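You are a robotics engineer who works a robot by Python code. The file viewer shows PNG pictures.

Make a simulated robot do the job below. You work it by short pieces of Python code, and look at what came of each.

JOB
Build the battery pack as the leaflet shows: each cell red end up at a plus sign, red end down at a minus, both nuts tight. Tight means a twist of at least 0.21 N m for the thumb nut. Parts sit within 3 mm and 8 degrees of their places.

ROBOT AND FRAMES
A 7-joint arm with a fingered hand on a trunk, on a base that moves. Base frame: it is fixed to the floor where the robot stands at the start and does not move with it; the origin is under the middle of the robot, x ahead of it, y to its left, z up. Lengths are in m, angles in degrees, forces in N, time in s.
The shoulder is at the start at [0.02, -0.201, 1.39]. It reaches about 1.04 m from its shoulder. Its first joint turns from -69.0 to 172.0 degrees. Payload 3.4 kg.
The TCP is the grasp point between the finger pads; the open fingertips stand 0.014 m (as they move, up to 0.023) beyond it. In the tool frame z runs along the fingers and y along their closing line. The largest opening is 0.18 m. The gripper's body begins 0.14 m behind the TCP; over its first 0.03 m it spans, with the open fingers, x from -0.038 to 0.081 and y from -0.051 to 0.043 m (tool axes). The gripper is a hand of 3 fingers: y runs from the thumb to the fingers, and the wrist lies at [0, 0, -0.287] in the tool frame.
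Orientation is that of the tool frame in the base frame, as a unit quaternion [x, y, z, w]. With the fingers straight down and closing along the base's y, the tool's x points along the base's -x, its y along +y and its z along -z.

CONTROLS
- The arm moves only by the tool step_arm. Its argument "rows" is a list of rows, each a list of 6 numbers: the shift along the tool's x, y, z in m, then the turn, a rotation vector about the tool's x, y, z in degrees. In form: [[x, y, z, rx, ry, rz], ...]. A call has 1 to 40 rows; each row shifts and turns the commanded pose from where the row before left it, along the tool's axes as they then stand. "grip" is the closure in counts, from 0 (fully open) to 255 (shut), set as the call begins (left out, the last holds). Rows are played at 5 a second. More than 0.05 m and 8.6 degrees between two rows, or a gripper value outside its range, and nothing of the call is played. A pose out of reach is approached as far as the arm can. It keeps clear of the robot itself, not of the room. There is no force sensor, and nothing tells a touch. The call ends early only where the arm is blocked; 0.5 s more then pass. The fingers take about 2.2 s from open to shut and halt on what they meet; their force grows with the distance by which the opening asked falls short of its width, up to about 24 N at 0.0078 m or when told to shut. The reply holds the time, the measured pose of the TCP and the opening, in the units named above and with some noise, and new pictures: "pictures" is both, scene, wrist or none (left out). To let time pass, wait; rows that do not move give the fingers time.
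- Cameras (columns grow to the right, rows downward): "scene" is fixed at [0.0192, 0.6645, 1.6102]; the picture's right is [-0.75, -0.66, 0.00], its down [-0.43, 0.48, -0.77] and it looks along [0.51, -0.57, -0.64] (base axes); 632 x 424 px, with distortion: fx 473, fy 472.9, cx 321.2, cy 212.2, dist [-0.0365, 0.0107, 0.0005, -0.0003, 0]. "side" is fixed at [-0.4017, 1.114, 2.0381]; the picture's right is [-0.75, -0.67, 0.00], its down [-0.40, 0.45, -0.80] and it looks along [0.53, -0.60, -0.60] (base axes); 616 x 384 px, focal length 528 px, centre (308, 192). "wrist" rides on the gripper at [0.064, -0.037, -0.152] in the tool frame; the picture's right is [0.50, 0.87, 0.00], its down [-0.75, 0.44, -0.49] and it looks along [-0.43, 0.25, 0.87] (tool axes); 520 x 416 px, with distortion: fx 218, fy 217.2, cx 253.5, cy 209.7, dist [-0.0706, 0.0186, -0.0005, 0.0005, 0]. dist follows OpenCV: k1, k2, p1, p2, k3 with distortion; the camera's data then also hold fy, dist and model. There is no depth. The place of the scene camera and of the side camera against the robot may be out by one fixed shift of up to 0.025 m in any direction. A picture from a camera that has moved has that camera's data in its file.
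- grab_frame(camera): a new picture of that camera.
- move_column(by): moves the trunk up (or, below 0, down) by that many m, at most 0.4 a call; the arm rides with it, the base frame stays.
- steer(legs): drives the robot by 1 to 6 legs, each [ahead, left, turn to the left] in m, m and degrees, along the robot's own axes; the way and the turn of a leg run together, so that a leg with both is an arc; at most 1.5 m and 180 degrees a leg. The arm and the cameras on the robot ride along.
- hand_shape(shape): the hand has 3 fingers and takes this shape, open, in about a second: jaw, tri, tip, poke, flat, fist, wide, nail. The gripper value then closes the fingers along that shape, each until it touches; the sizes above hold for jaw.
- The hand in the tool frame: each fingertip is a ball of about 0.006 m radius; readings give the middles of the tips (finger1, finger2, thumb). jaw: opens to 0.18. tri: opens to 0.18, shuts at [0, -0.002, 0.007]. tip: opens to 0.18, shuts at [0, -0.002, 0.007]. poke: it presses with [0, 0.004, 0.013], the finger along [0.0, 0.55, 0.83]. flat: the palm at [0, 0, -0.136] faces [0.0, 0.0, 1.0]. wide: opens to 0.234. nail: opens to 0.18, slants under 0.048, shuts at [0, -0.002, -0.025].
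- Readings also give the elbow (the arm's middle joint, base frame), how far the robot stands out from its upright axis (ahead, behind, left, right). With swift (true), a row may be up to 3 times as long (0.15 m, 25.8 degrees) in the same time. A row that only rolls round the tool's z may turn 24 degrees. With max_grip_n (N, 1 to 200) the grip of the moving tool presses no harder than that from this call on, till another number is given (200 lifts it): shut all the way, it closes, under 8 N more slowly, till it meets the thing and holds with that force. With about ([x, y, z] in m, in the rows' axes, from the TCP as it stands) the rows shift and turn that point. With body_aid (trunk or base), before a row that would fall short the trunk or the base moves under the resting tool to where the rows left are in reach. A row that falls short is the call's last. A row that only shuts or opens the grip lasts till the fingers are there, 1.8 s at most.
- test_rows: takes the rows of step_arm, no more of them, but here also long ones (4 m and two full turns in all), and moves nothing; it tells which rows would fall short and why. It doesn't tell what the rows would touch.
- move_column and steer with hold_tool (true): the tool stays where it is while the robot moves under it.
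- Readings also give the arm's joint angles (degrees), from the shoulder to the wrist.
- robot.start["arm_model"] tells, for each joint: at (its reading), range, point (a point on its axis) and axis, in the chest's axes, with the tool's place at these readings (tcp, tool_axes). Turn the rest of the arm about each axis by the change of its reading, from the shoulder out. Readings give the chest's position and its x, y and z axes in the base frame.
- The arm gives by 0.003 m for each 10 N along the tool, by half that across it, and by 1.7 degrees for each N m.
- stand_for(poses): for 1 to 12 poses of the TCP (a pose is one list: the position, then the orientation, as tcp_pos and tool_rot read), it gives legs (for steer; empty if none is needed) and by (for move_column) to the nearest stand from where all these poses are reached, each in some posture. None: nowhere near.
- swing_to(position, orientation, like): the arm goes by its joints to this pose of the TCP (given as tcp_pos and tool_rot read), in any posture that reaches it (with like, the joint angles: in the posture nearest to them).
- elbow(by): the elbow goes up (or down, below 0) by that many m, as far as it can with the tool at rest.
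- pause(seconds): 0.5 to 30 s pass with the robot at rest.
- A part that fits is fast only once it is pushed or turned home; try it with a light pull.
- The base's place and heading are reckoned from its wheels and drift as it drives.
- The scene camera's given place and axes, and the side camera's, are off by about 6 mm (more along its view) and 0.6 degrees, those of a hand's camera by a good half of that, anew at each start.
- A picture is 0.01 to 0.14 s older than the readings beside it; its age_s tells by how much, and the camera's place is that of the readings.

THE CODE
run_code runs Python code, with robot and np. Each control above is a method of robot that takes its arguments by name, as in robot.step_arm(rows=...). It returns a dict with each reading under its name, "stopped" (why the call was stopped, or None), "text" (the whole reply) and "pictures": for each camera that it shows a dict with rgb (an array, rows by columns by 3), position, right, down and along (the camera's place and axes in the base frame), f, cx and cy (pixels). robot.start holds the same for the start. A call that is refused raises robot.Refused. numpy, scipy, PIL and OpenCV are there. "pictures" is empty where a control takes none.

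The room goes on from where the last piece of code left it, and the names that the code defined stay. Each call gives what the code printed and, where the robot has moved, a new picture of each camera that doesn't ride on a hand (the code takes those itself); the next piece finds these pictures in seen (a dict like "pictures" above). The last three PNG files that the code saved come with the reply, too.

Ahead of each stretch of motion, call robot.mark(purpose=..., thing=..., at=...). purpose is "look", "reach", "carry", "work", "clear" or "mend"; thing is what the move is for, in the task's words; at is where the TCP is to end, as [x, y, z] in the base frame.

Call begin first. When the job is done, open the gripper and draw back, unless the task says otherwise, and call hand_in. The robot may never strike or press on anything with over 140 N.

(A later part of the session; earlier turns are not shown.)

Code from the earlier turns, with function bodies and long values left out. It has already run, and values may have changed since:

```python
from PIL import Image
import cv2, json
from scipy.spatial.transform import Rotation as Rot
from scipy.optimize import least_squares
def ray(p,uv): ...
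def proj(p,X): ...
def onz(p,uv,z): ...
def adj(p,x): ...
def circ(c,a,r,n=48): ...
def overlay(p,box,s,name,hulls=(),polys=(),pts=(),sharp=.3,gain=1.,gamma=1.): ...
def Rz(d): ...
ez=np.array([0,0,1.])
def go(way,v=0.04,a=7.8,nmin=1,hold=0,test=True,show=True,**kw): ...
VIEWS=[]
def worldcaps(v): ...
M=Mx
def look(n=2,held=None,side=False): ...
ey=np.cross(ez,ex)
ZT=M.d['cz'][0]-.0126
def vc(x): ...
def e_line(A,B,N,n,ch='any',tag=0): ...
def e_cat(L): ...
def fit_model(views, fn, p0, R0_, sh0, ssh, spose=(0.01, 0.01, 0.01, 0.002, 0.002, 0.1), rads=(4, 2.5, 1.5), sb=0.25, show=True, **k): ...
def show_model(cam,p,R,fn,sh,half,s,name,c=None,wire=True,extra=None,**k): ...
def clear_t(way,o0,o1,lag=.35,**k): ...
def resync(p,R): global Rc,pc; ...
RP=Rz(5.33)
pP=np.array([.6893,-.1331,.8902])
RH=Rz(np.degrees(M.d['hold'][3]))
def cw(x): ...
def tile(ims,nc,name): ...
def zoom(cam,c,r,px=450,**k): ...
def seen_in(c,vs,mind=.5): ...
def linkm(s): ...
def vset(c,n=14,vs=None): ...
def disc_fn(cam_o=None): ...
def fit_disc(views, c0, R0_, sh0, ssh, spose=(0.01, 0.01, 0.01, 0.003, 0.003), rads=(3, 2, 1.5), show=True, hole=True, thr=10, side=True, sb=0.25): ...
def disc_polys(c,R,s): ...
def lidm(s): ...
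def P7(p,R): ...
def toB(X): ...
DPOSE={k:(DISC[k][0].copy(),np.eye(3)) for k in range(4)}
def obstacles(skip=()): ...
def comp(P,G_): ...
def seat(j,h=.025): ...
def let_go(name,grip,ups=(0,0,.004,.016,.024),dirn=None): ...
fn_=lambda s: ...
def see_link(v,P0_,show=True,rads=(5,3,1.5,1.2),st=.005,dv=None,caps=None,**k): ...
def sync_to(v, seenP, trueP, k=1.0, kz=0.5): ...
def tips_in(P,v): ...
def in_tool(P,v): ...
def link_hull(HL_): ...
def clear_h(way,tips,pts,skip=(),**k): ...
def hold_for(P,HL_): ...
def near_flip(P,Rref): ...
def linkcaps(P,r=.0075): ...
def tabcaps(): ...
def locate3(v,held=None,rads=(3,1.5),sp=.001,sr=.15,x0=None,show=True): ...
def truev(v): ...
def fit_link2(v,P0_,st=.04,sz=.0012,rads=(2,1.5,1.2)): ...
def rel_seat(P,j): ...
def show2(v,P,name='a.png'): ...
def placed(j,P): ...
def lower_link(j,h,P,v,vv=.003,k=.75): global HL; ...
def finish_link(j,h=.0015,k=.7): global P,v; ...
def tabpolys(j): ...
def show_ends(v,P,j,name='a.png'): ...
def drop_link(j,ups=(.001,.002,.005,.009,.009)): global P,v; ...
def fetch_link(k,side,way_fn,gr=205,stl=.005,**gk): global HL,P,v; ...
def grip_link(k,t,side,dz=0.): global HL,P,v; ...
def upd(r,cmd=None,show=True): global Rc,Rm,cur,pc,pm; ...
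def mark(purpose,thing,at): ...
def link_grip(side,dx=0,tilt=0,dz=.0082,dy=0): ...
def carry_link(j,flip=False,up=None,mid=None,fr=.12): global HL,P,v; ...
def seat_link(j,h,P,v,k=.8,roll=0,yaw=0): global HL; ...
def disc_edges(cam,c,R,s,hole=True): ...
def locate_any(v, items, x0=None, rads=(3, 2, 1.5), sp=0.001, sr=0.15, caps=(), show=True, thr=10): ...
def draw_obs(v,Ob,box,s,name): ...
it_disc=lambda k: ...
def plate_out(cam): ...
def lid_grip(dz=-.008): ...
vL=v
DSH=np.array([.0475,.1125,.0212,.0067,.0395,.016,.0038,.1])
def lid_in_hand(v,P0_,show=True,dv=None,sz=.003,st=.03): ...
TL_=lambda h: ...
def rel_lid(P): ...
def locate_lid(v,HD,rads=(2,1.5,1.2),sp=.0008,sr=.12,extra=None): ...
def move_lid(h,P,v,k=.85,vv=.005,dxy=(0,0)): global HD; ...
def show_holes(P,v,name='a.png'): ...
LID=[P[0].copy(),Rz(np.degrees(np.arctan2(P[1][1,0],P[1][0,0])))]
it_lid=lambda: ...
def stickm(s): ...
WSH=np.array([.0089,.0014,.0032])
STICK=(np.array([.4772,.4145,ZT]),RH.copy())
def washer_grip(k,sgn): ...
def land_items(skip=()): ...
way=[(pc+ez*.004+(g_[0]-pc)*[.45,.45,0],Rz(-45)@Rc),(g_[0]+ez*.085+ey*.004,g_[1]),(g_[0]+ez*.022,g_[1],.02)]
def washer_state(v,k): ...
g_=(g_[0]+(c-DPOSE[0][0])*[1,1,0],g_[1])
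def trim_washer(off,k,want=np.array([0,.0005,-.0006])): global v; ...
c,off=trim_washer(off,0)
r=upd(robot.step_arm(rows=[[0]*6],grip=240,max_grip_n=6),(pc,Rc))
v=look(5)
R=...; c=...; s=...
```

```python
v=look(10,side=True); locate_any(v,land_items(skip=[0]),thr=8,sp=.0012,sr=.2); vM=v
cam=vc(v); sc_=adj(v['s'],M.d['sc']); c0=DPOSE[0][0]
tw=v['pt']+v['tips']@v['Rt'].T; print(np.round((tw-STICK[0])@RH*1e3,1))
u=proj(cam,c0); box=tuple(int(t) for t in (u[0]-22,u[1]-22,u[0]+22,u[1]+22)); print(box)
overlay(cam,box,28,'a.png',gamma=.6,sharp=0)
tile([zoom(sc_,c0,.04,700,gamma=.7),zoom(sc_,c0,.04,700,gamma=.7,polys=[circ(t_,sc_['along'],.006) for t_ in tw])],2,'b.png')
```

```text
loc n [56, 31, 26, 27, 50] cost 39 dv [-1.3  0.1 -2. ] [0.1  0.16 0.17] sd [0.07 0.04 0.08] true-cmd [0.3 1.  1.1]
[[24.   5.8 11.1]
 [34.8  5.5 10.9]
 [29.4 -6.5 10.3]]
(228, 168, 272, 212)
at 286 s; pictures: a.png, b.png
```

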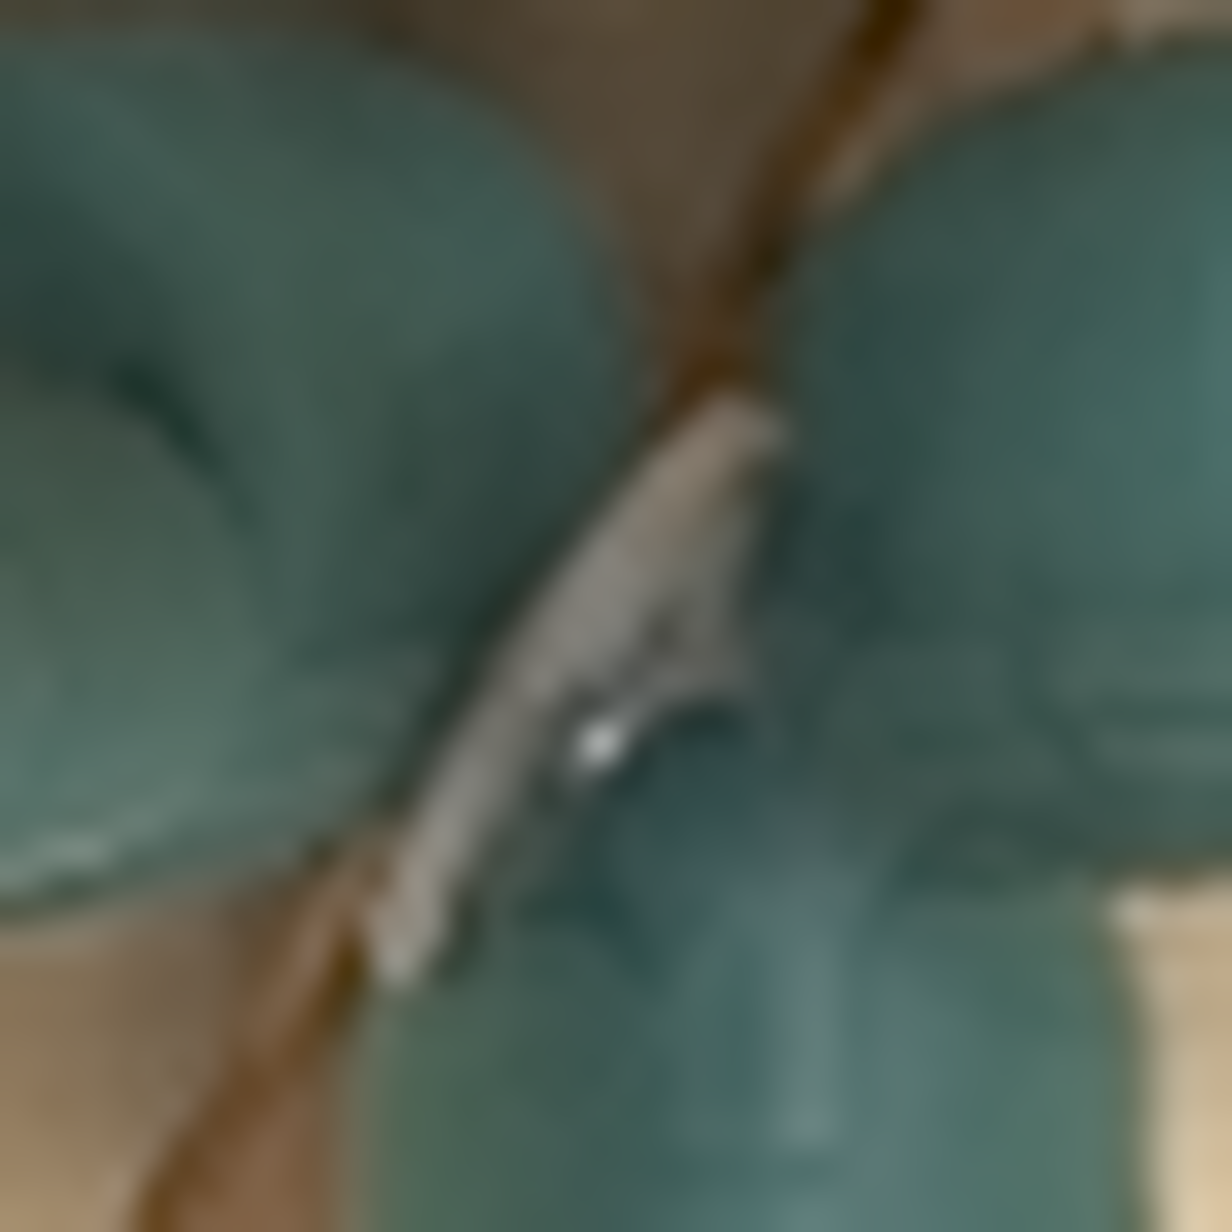

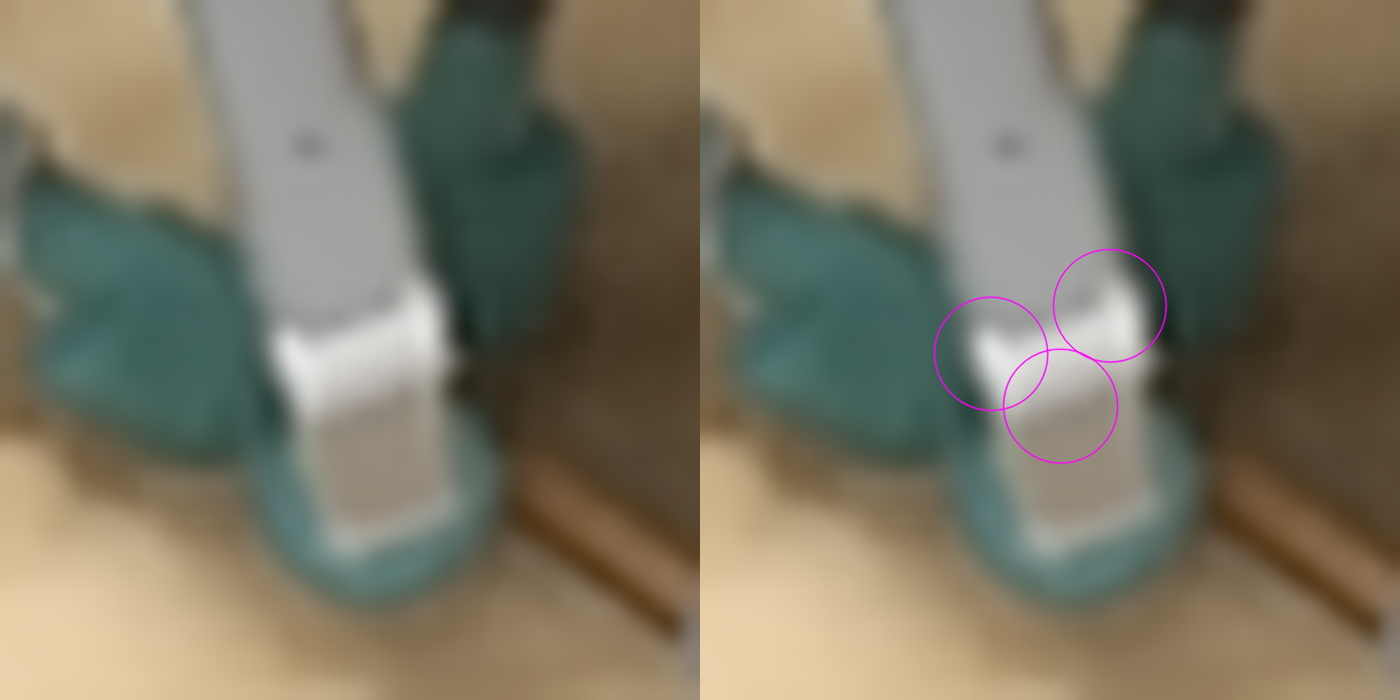

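```python
px=lambda L:(np.array(L,float)+.5)/28-.5+np.array(box[:2])
ctr=px([[578,682]])[0]; d_ray=ray(cam,ctr)
for z in (7,9,11,13,15,17):
    X=onz(cam,ctr,ZT+z*1e-3); print(z,np.round(RH.T@(X-STICK[0])*1e3,1))
sil=px([[735,392],[690,412],[640,465],[575,545],[510,630],[455,725],[410,820],[378,900],[378,960],[400,988],[775,415],[785,445]])
def wpts(x):
    c=STICK[0]+RH@x[:3]; R=RH@Rot.from_rotvec([0,0,x[4]]).as_matrix()@Rot.from_rotvec([x[3],0,0]).as_matrix()
    return c,R
def res_(x):
    c,R=wpts(x); H_=np.r_[circ(c+R[:,2]*.0007,R[:,2],.009,200),circ(c-R[:,2]*.0007,R[:,2],.009,200)]
    h=cv2.convexHull(proj(cam,H_).astype(np.float32)); d=[cv2.pointPolygonTest(h,(float(a),float(b)),True) for a,b in sil]
    hole=proj(cam,c+R[:,2]*.0007)-px([[618,706]])[0]
    return np.r_[np.array(d)/.3,hole/.7,(x[0]-.030)/.002]
for z0 in (.008,.012,.016):
    o=least_squares(res_,[.03,0,z0,-1.08,0],diff_step=None,x_scale=[.001,.001,.001,.1,.1],jac=lambda x:np.array([(res_(x+e_)-res_(x-e_))/(2*e_.sum()) for e_ in np.diag([1e-4,1e-4,1e-4,.01,.01])]).T)
    print(np.round(o.x[:3]*1e3,1),np.round(np.degrees(o.x[3:]),1),round(o.cost,1))
c,R=wpts(o.x)
overlay(cam,box,28,'a.png',gamma=.6,sharp=0,polys=[circ(c+R[:,2]*u_*.0007,R[:,2],r_) for u_ in (1,-1) for r_ in (.009,.0032)]);
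```

```text
7 [33.  -0.5  7. ]
9 [32.2 -1.   9. ]
11 [31.4 -1.4 11. ]
13 [30.5 -1.8 13. ]
15 [29.7 -2.2 15. ]
17 [28.9 -2.6 17. ]
[28.  -2.9 19.9] [-68.1   4.2] 1.6
[28.  -2.9 19.9] [-68.1   4.2] 1.6
[28.  -2.9 19.9] [-68.1   4.2] 1.6
at 286 s; pictures: a.png
```

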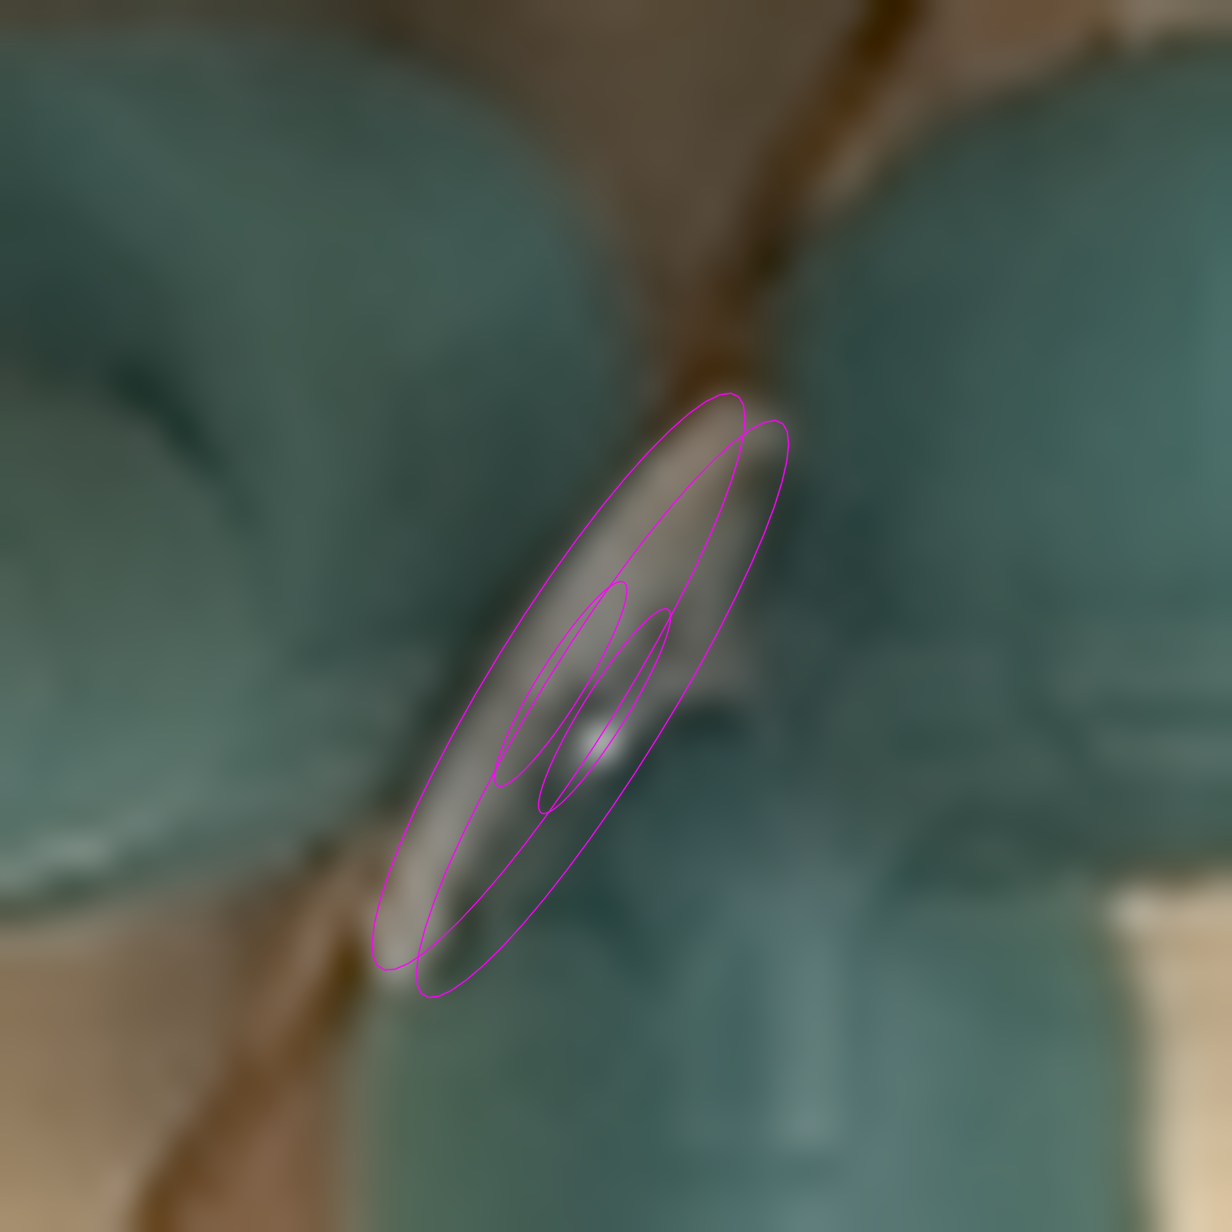

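```python
resync(v['pt'],v['Rt'])
hend=LID[0]+LID[1]@[0,-.022,DSH[5]]
mark('mend','washer',hend+ez*.0137)
r=go([(pc+ez*.004,Rc,.002),(pc+ez*.016,Rc,.006)],v=.006); print(r['fingertips'])
v=look(8); locate_any(v,land_items(skip=[0]),thr=8,sp=.0012,sr=.2)
cam=vc(v); u=proj(cam,v['pt']+v['Rt']@[0,0,.003]); box=tuple(int(t) for t in (u[0]-30,u[1]-30,u[0]+30,u[1]+30)); print(box)
overlay(cam,box,20,'a.png',gamma=.6,sharp=0)
tile([zoom(adj(v['s'],M.d['sc']),v['pt']-ez*.012,.045,800,gamma=.7)],1,'b.png')
```

```text
t 287.4 stop None tcp [0.5069 0.4176 0.9038] err mm [ 0.2 -1.5 -0.7] deg [-0.1  -0.05 -0.17] open 0.0093 q [51.8, 33.6, -77.6, 114.8, 57.0, -93.9, 0.7]
[[0.0101, 0.0049, 0.0063], [-0.0104, 0.0065, 0.0086], [0.0005, -0.012, 0.007]]
loc n [61, 30, 28, 26, 50] cost 40 dv [-0.4  0.5 -0.6] [0.03 0.02 0.16] sd [0.08 0.04 0.1 ] true-cmd [-0.2 -1.  -1.4]
(222, 163, 282, 223)
at 288 s; pictures: scene, side, a.png, b.png
```

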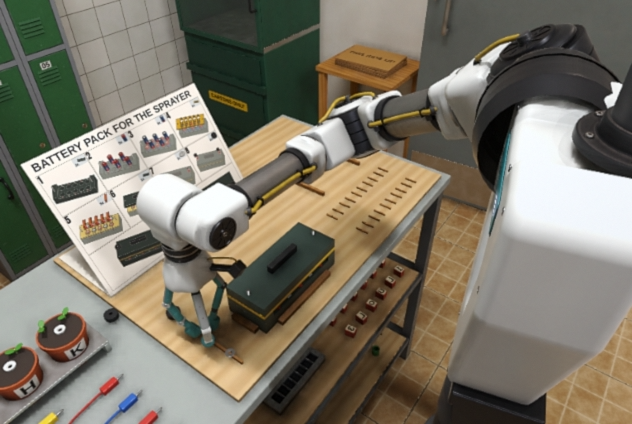

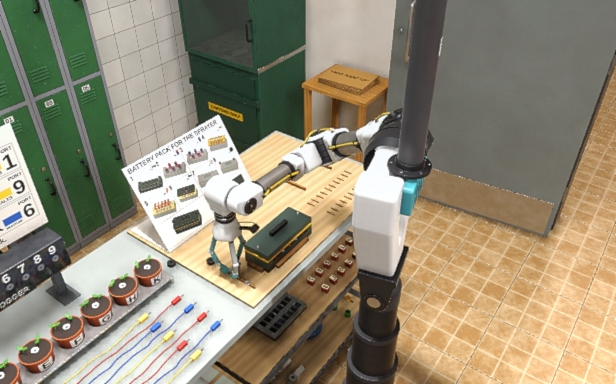

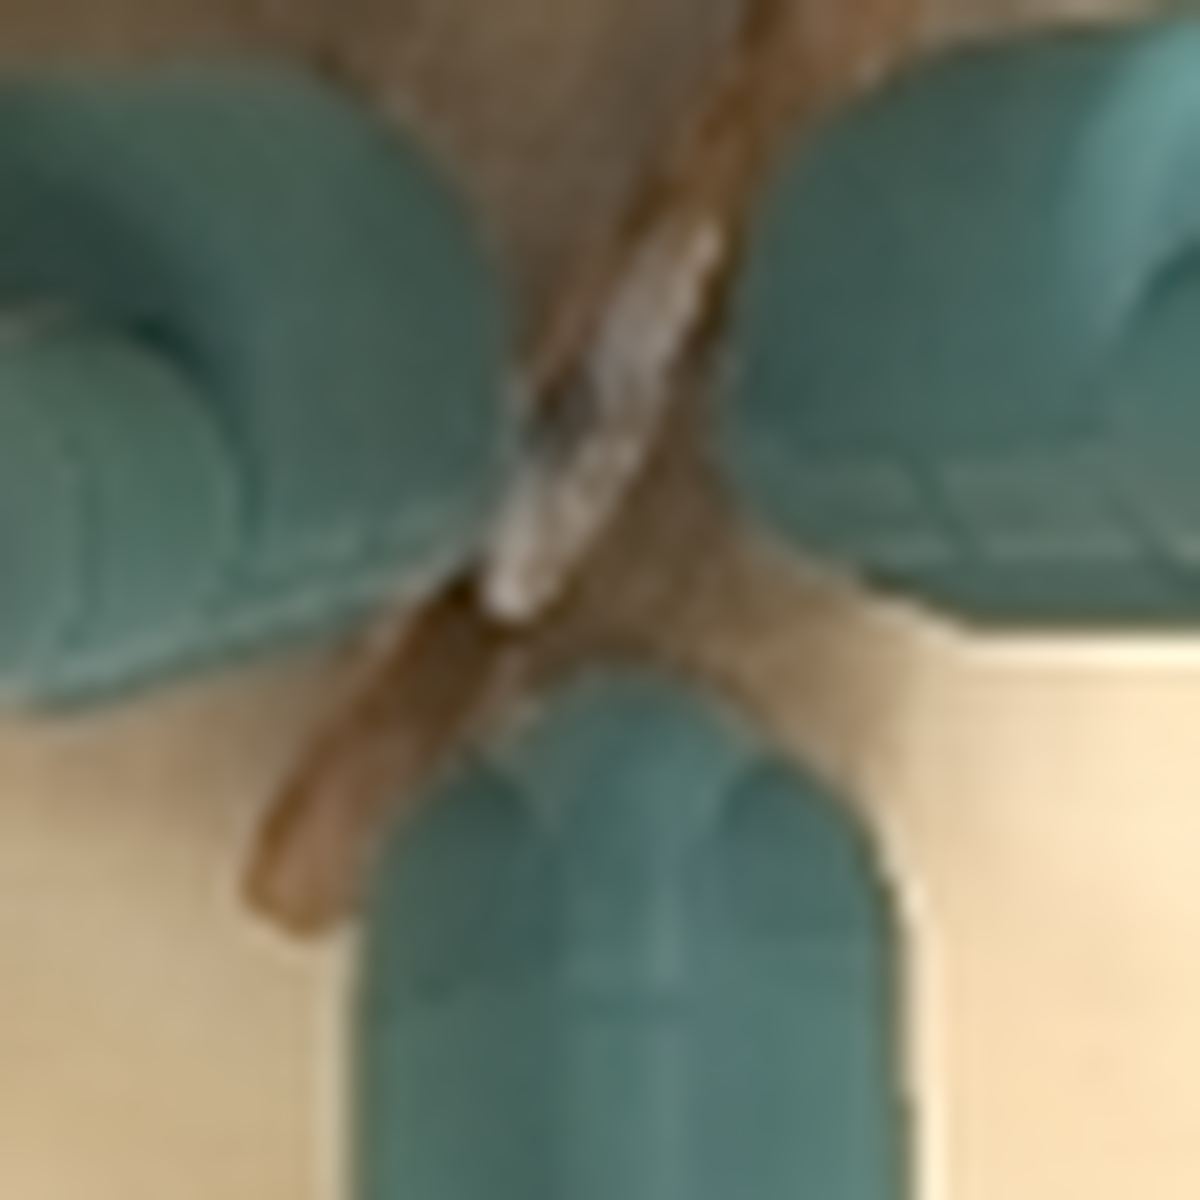

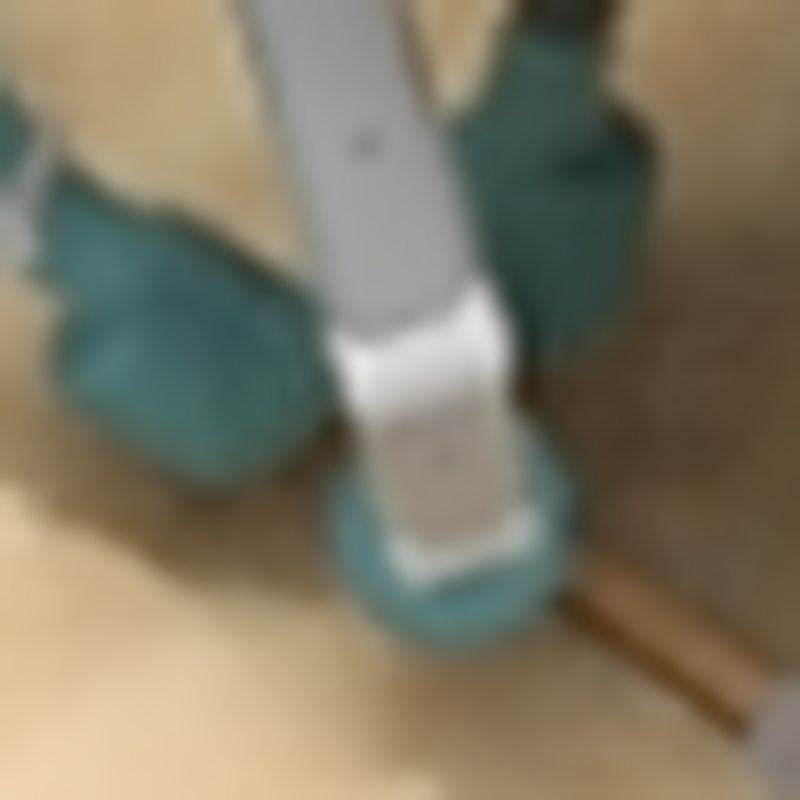

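```python
v=look(12,side=True); locate_any(v,land_items(skip=[0]),thr=8,sp=.0012,sr=.2); cam=vc(v); vN=v
box=(238,170,266,198); overlay(cam,box,44,'a.png',gamma=.8,sharp=0,polys=[np.array([STICK[0]+RH@[a,b*.0023,z] for a,b in ((.06,1),(.06,-1),(0,-1),(0,1))]) for z in (0,.0072)])
uv=(np.array([607,415])+.5)/20-.5+[222,163]
for z in (7,9,11,13,15,17): print(z,np.round(RH.T@(onz(cam,uv,ZT+z*1e-3)-STICK[0])*1e3,1))
dS=v['d']; tile([zoom(dS,DPOSE[0][0],.05,600,gamma=.7),zoom(adj(v['s'],M.d['sc']),DPOSE[0][0],.04,600,gamma=.7,pts=[[DPOSE[0][0]]])],2,'b.png')
```

```text
loc n [61, 30, 28, 26, 50] cost 41 dv [-0.4  0.5 -0.6] [0.03 0.03 0.16] sd [0.08 0.04 0.1 ] true-cmd [-0.2 -1.  -1.4]
7 [30.1  0.3  7. ]
9 [29.4 -0.1  9. ]
11 [28.6 -0.5 11. ]
13 [27.9 -0.9 13. ]
15 [27.2 -1.3 15. ]
17 [26.4 -1.7 17. ]
at 288 s; pictures: a.png, b.png
```

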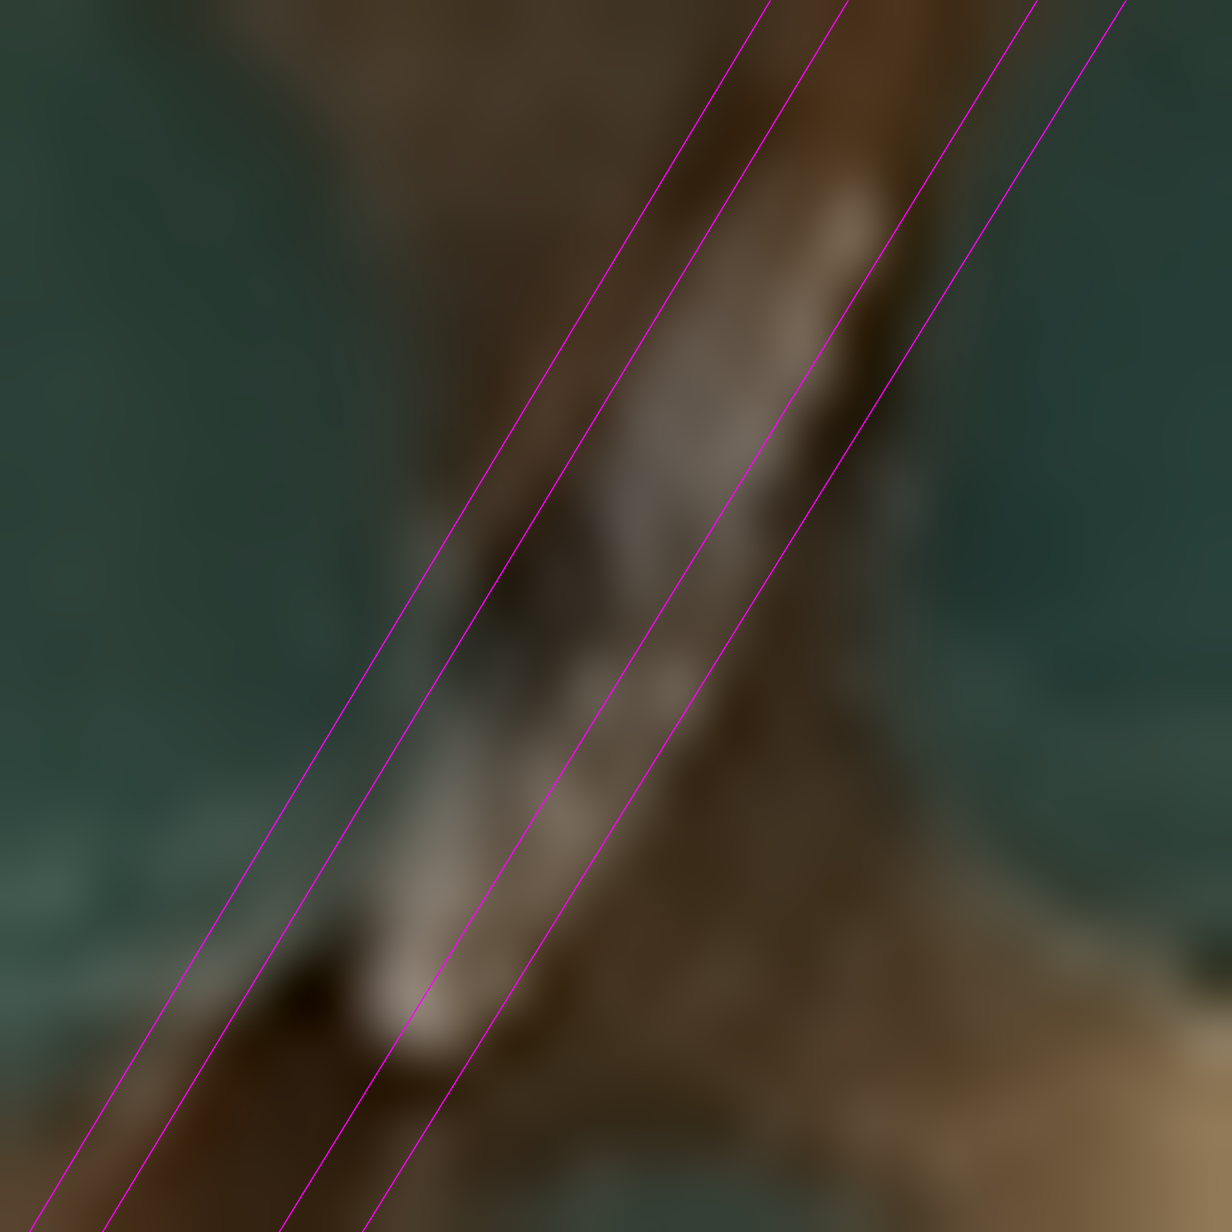

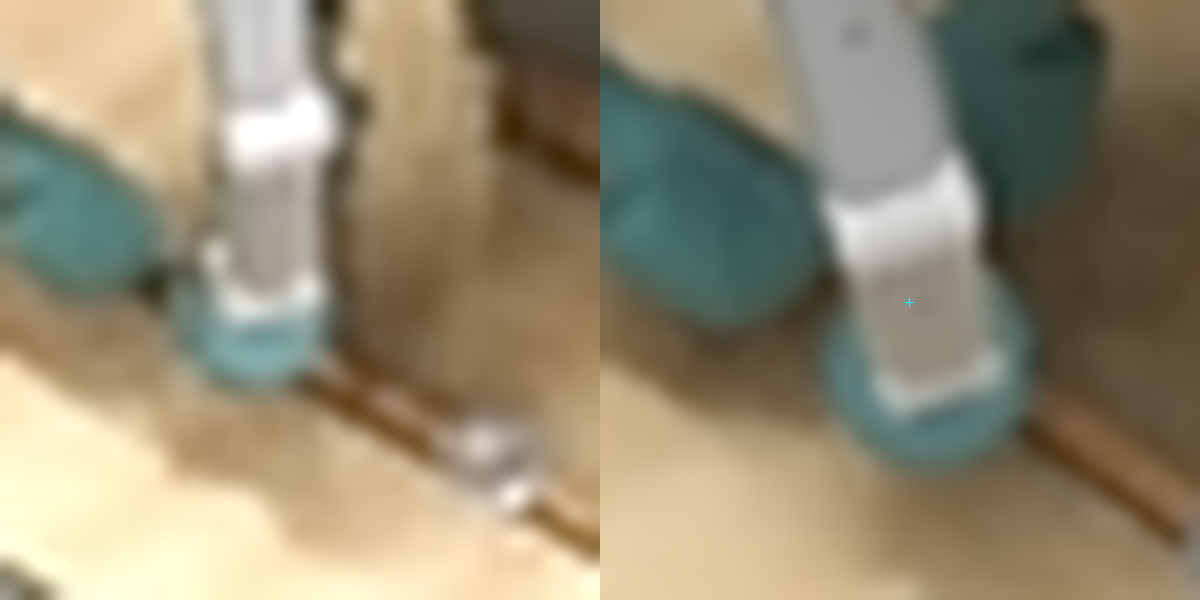

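```python
def railm(s):
    a,b,h=s; Ls=[]
    for u in (1,-1):
        for z in (0,h): Ls+=[e_line([-a,u*b,z],[a,u*b,z],[0,u,0],20),e_line([u*a,-b,z],[u*a,b,z],[u,0,0],3)]
        for w in (1,-1): Ls.append(e_line([u*a,w*b,0],[u*a,w*b,h],[u,w,0],3))
    return e_cat(Ls),[(np.array([0,0,h/2]),np.array([a,b,h/2])-.0001)]
cR=pP*[1,1,0]+RP@[0,.085,0]+ez*ZT
ids=[i for D_1,i in seen_in(cR+ez*.006,VIEWS,.5) if VIEWS[i]['t']>182][:14]; print(ids)
pR_,RR_,sR_=fit_model([(cw(VIEWS[i]),worldcaps(VIEWS[i])) for i in ids]+[(adj(vL['s'],M.d['sc']),[])],railm,cR,RP,np.array([.055,.004,.012]),np.array([.005,.002,.002]),spose=(.004,.004,.0002,.001,.001,.02),rads=(3,2.5,2,1.5,1.2))
tile([show_model(cw(VIEWS[i]),pR_,RR_,railm,sR_,70,5,'tmp.jpg') for i in ids[:4]],2,'b.png')
st_=lambda X:np.round(RH.T@(X-STICK[0])*1e3,1)
print(st_(v['pt']))
resync(v['pt'],v['Rt']); now=RH.T@(pc-STICK[0])
tgt=STICK[0]+RH@[.0267+(now[0]-.0267)*.15,now[1],.0277]
mark('mend','washer',tgt)
r=go([(tgt,Rc)],v=.002)
v=look(8); locate_any(v,land_items(skip=[0]),thr=8,sp=.0012,sr=.2); cam=vc(v); print(st_(v['pt']))
def wpoly(c,R): return [circ(c+R[:,2]*u_*.0007,R[:,2],r_) for u_ in (1,-1) for r_ in (.009,.0032)]
cU=STICK[0]+RH@[.0267,-.0015,.0162]; RU=RH@Rot.from_rotvec([-np.pi/2,0,0]).as_matrix()
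tile([zoom(cam,cU,.016,650,gamma=.7),zoom(cam,cU,.016,650,gamma=.7,polys=wpoly(cU,RU))],2,'a.png')
```

```text
[73, 74, 72, 79]
n [52, 53, 47, 49, 77] cost 161 p [ 0.6813 -0.0488  0.8724] yaw 5.65 tilt [0.01 0.  ] sd [0.06 0.06 0.12 0.99 0.97 0.86] b [0. 0. 0. 0.]
shape [54.99  3.86 10.94] +- [0.06 0.03 0.14]
[29.5  0.9 30.7]
t 288.4 stop None tcp [0.5061 0.4171 0.9008] err mm [ 1.9 -0.8  0.7] deg [-0.03 -0.03 -0.16] open 0.0093 q [51.5, 33.6, -77.8, 114.9, 56.7, -93.8, 0.9]
loc n [60, 30, 27, 27, 48] cost 42 dv [-1.9  0.7 -0.2] [0.04 0.05 0.14] sd [0.08 0.04 0.1 ] true-cmd [ 0.1 -0.1  0.5]
[27.2  0.8 28.2]
at 288 s; pictures: scene, side, b.png, a.png
```

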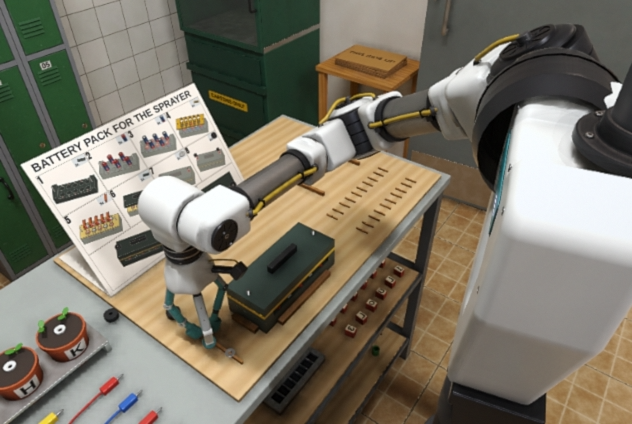

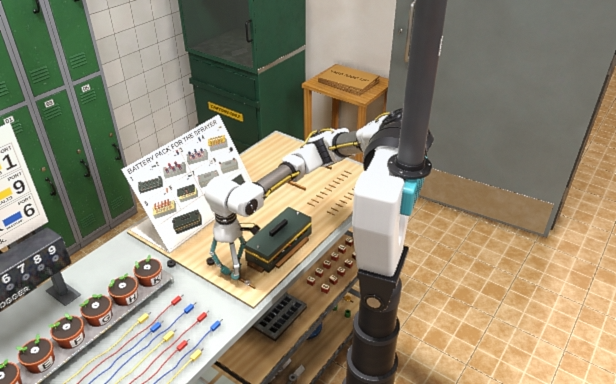

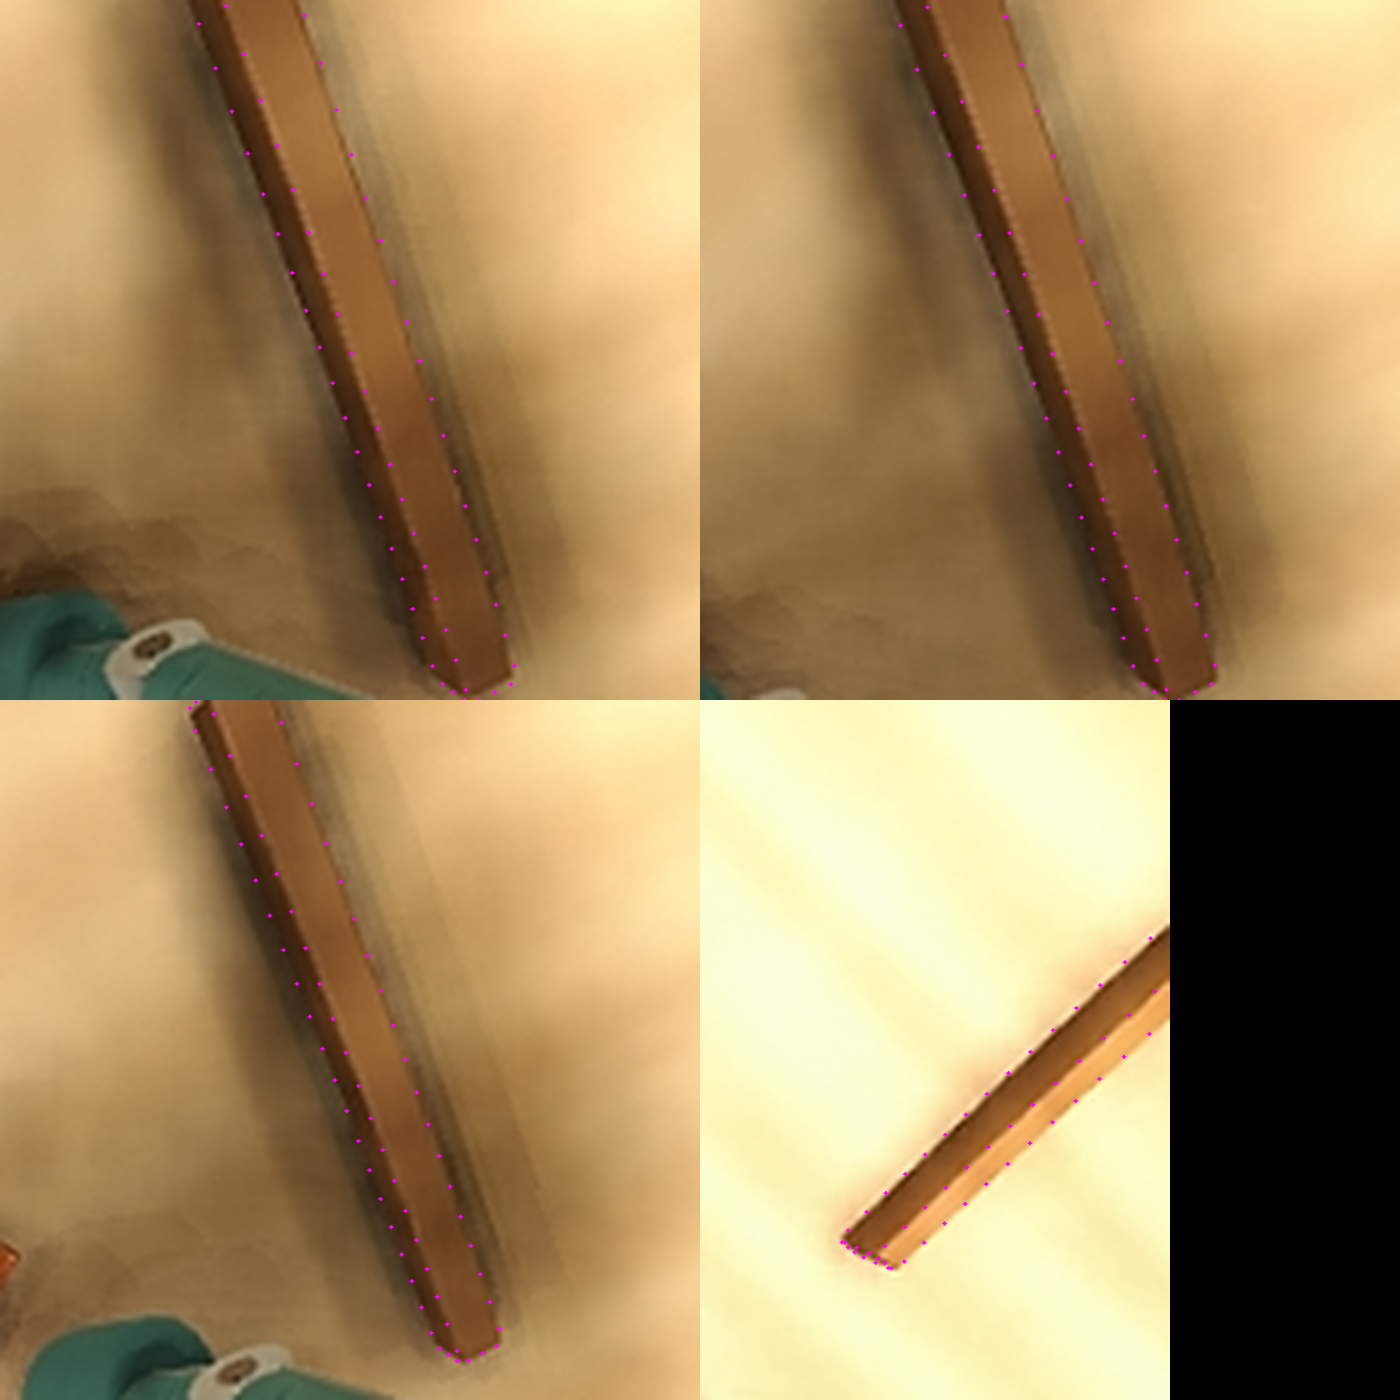

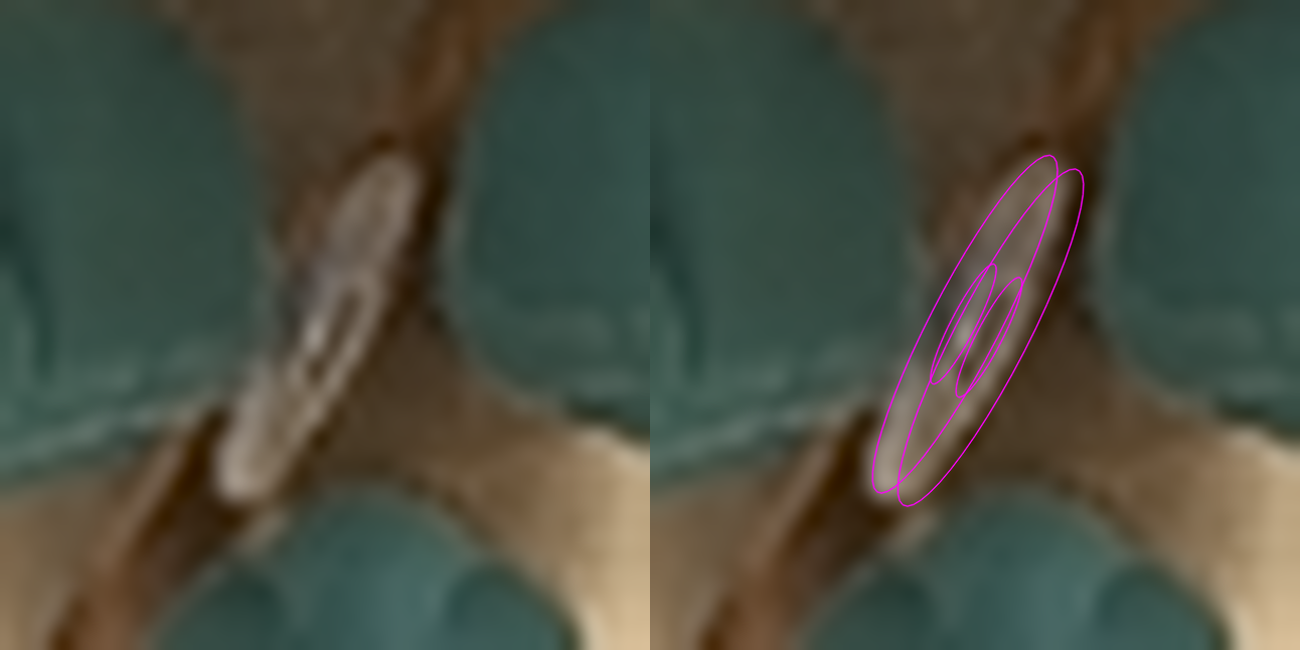

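```python
import inspect
v=look(4,side=True)
locate_any(v,land_items(skip=[0]),thr=8,sp=.0012,sr=.2)
print(cU,RU, STICK, RH.T@(cU-STICK[0]))
print('tips in stick', tips_in(STICK,truev(v)), v['tips'])
cam=vc(v)
tile([zoom(cam,cU,.03,700),zoom(cam,cU,.03,700,polys=wpoly(cU,RU))],2,'a.png')
Image.fromarray(cv2.resize(v['w']['rgb'],None,fx=2,fy=2,interpolation=cv2.INTER_CUBIC)).save('b.png')
Image.fromarray(cv2.resize(v['s']['rgb'],None,fx=2,fy=2,interpolation=cv2.INTER_CUBIC)).save('c.png')
print(cur['text'])
```

```text
loc n [59, 30, 27, 27, 49] cost 42 dv [-1.9  0.7 -0.2] [0.04 0.05 0.15] sd [0.08 0.04 0.1 ] true-cmd [ 0.1 -0.1  0.4]
[0.5039 0.4155 0.8886] [[ 0.9957 -0.     -0.0929]
 [ 0.0929  0.      0.9957]
 [ 0.     -1.      0.    ]] (array([0.4772, 0.4145, 0.8724]), array([[ 0.9957, -0.0929,  0.    ],
       [ 0.0929,  0.9957,  0.    ],
       [ 0.    ,  0.    ,  1.    ]])) [ 0.0267 -0.0015  0.0162]
tips in stick [[ 17.1   5.7  21.8]
 [ 37.6   7.3  19.6]
 [ 26.7 -11.2  21.1]] [[ 0.0101  0.0049  0.0063]
 [-0.0104  0.0065  0.0086]
 [ 0.0005 -0.012   0.007 ]]
time: 288.4
tcp_pos: [0.5067, 0.4123, 0.9002]
tool_rot: [-0.045, 0.999, 0.0, 0.001]
opening: 0.0093
shape: jaw
fingertips: [[0.0101, 0.0049, 0.0063], [-0.0104, 0.0065, 0.0086], [0.0005, -0.012, 0.007]]
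joint angles: [51.5, 33.6, -77.8, 114.9, 56.7, -93.8, 0.9]
elbow: [0.4433, 0.0526, 1.1856]
joints allow a turn about the tool's z of: [190.0, -180.0]
trunk travel left (down, up): [-0.496, 0.047]
robot x, y, heading: [0.0458, 0.3226, 19.4]
stands out: [0.529, 0.288, 0.264, 0.465]
chest position: [0.0503, 0.3196, 1.39]
chest axes: [[0.9433, 0.332, -0.004], [-0.332, 0.9433, 0.0034], [0.0049, -0.0019, 1.0]]
at 288 s; pictures: a.png, b.png, c.png
```

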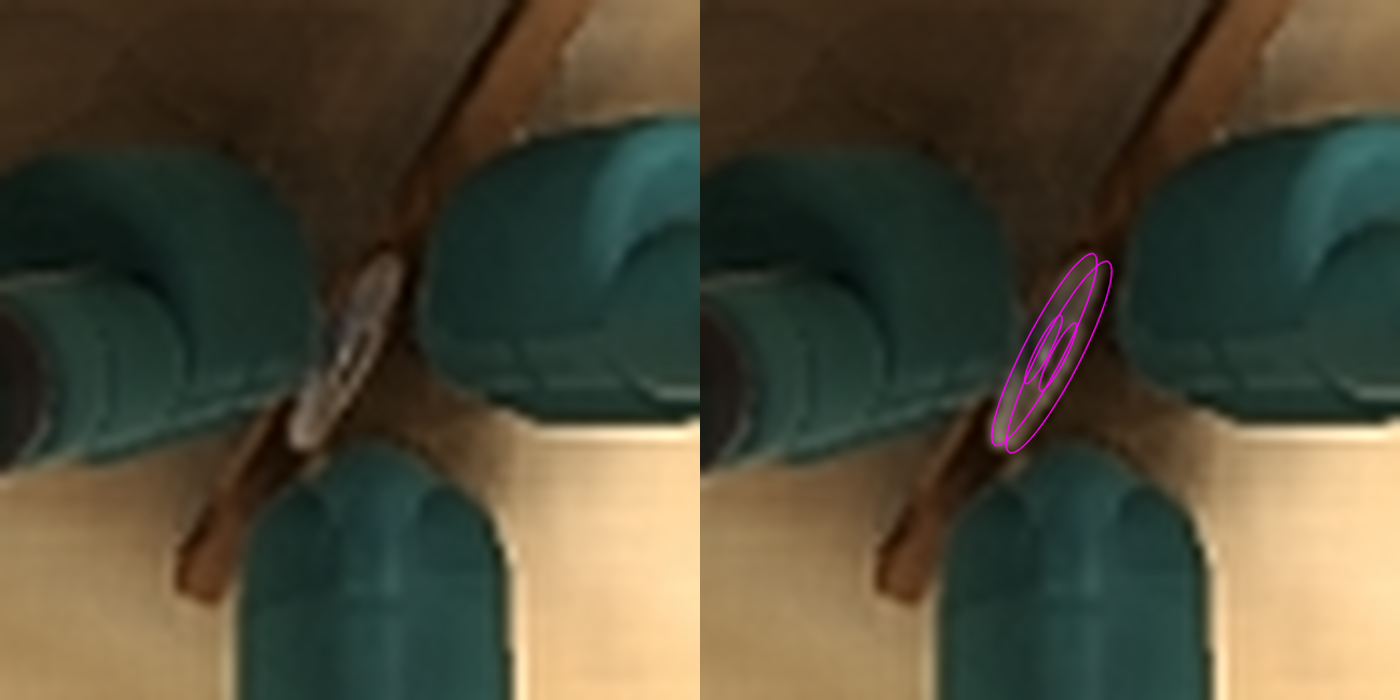

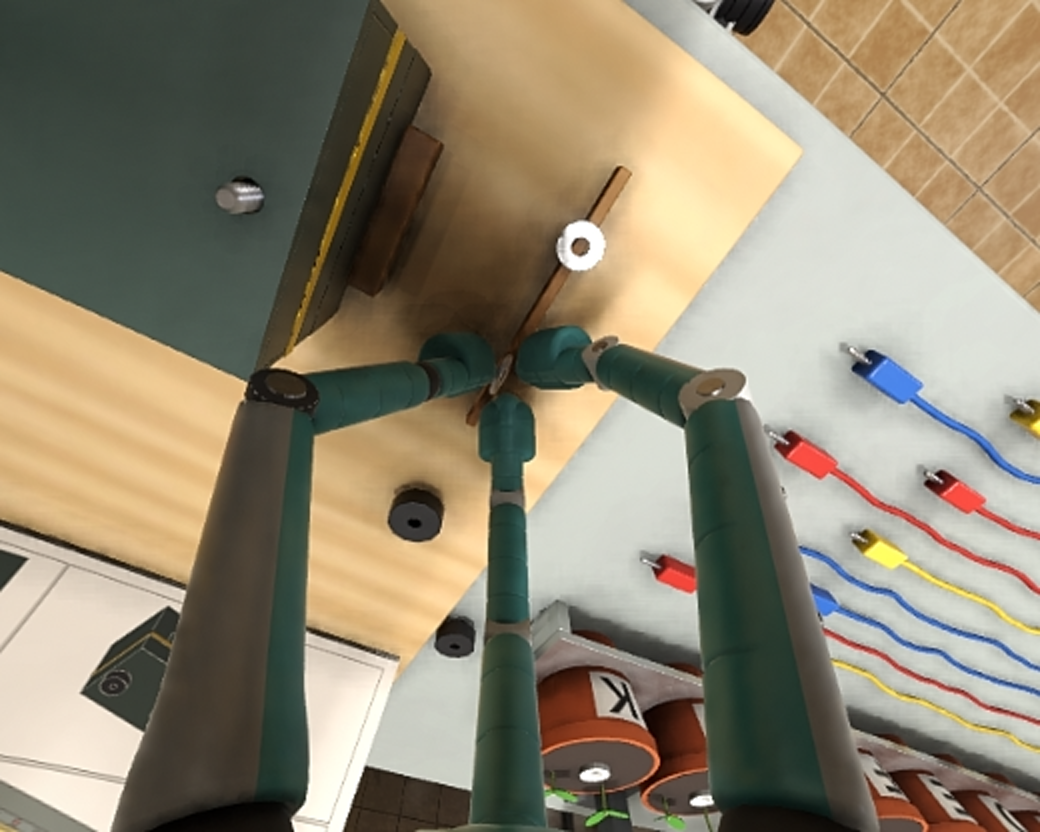

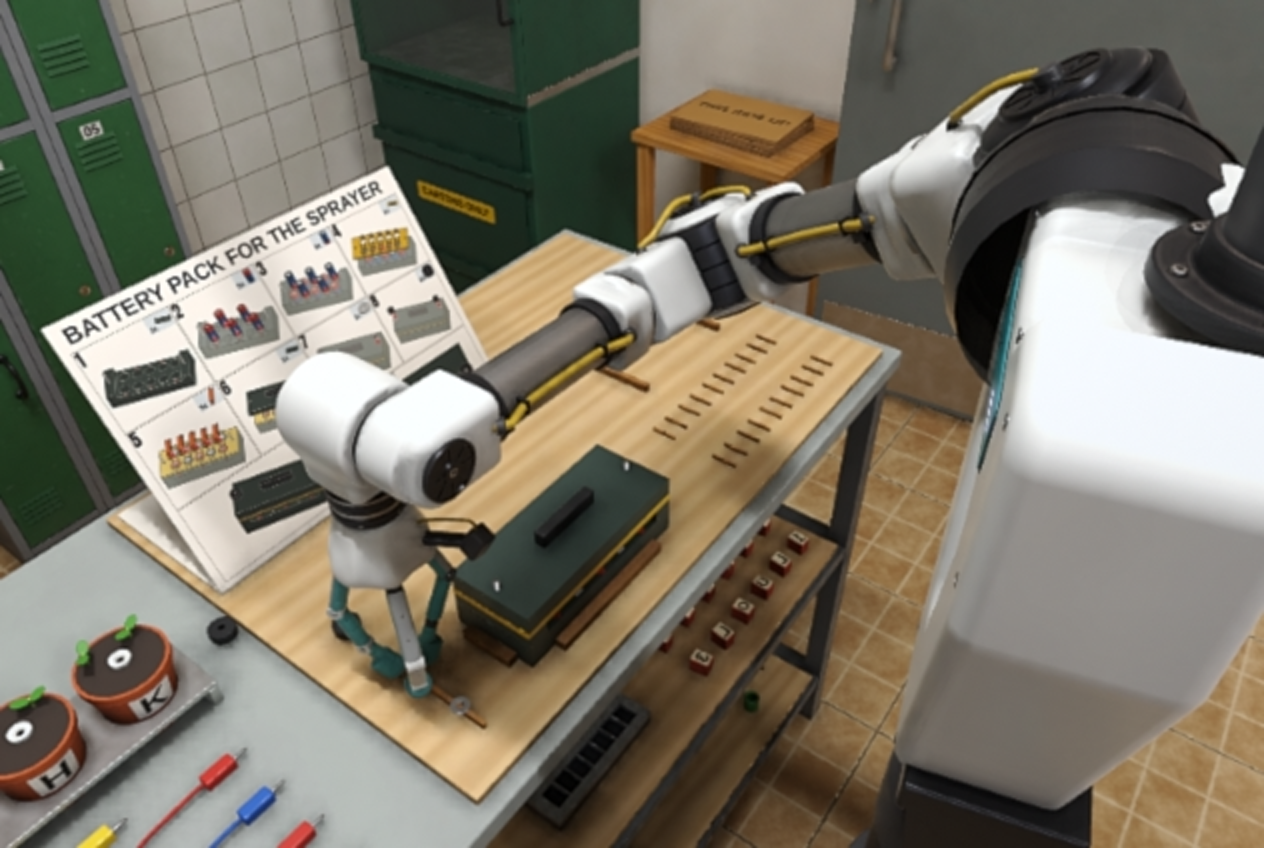

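```python
resync(v['pt'],v['Rt'])
tgt=pc-ez*.004
mark('mend','washer',tgt)
go([(tgt,Rc)],v=.004)
r=upd(robot.step_arm(rows=[[0]*6],grip=255,max_grip_n=4),(pc,Rc)); print(r['fingertips'])
v=look(4)
locate_any(v,land_items(skip=[0]),thr=8,sp=.0012,sr=.2)
print('tips in stick', tips_in(STICK,truev(v)), v['tips'])
cam=vc(v)
tile([zoom(cam,cU,.03,700,gamma=.7),zoom(cam,cU,.03,700,polys=wpoly(cU,RU),gamma=.7)],2,'a.png')
```

```text
t 289.2 stop None tcp [0.5042 0.4177 0.8982] err mm [ 0.1 -0.1  1.6] deg [-0.04 -0.05 -0.15] open 0.0093 q [51.2, 33.5, -78.0, 114.6, 56.3, -93.4, 0.8]
t 290.1 stop None tcp [0.5043 0.4179 0.898 ] err mm [0.2 0.1 1.4] deg [-0.04 -0.05 -0.15] open 0.0017 q [51.2, 33.5, -78.0, 114.5, 56.3, -93.4, 0.8]
[[0.0056, 0.0034, 0.0069], [-0.0046, 0.0029, 0.0069], [-0.0001, -0.0077, 0.0075]]
loc n [59, 30, 28, 28, 50] cost 39 dv [-0.6  0.2 -1.6] [-0.01  0.09  0.13] sd [0.08 0.04 0.09] true-cmd [-0.4  0.3 -0.2]
tips in stick [[21.2  4.5 17.1]
 [31.4  4.  17.1]
 [26.9 -6.6 16.5]] [[ 0.0056  0.0034  0.0069]
 [-0.0046  0.0029  0.0069]
 [-0.0001 -0.0077  0.0075]]
at 290 s; pictures: scene, side, a.png
```

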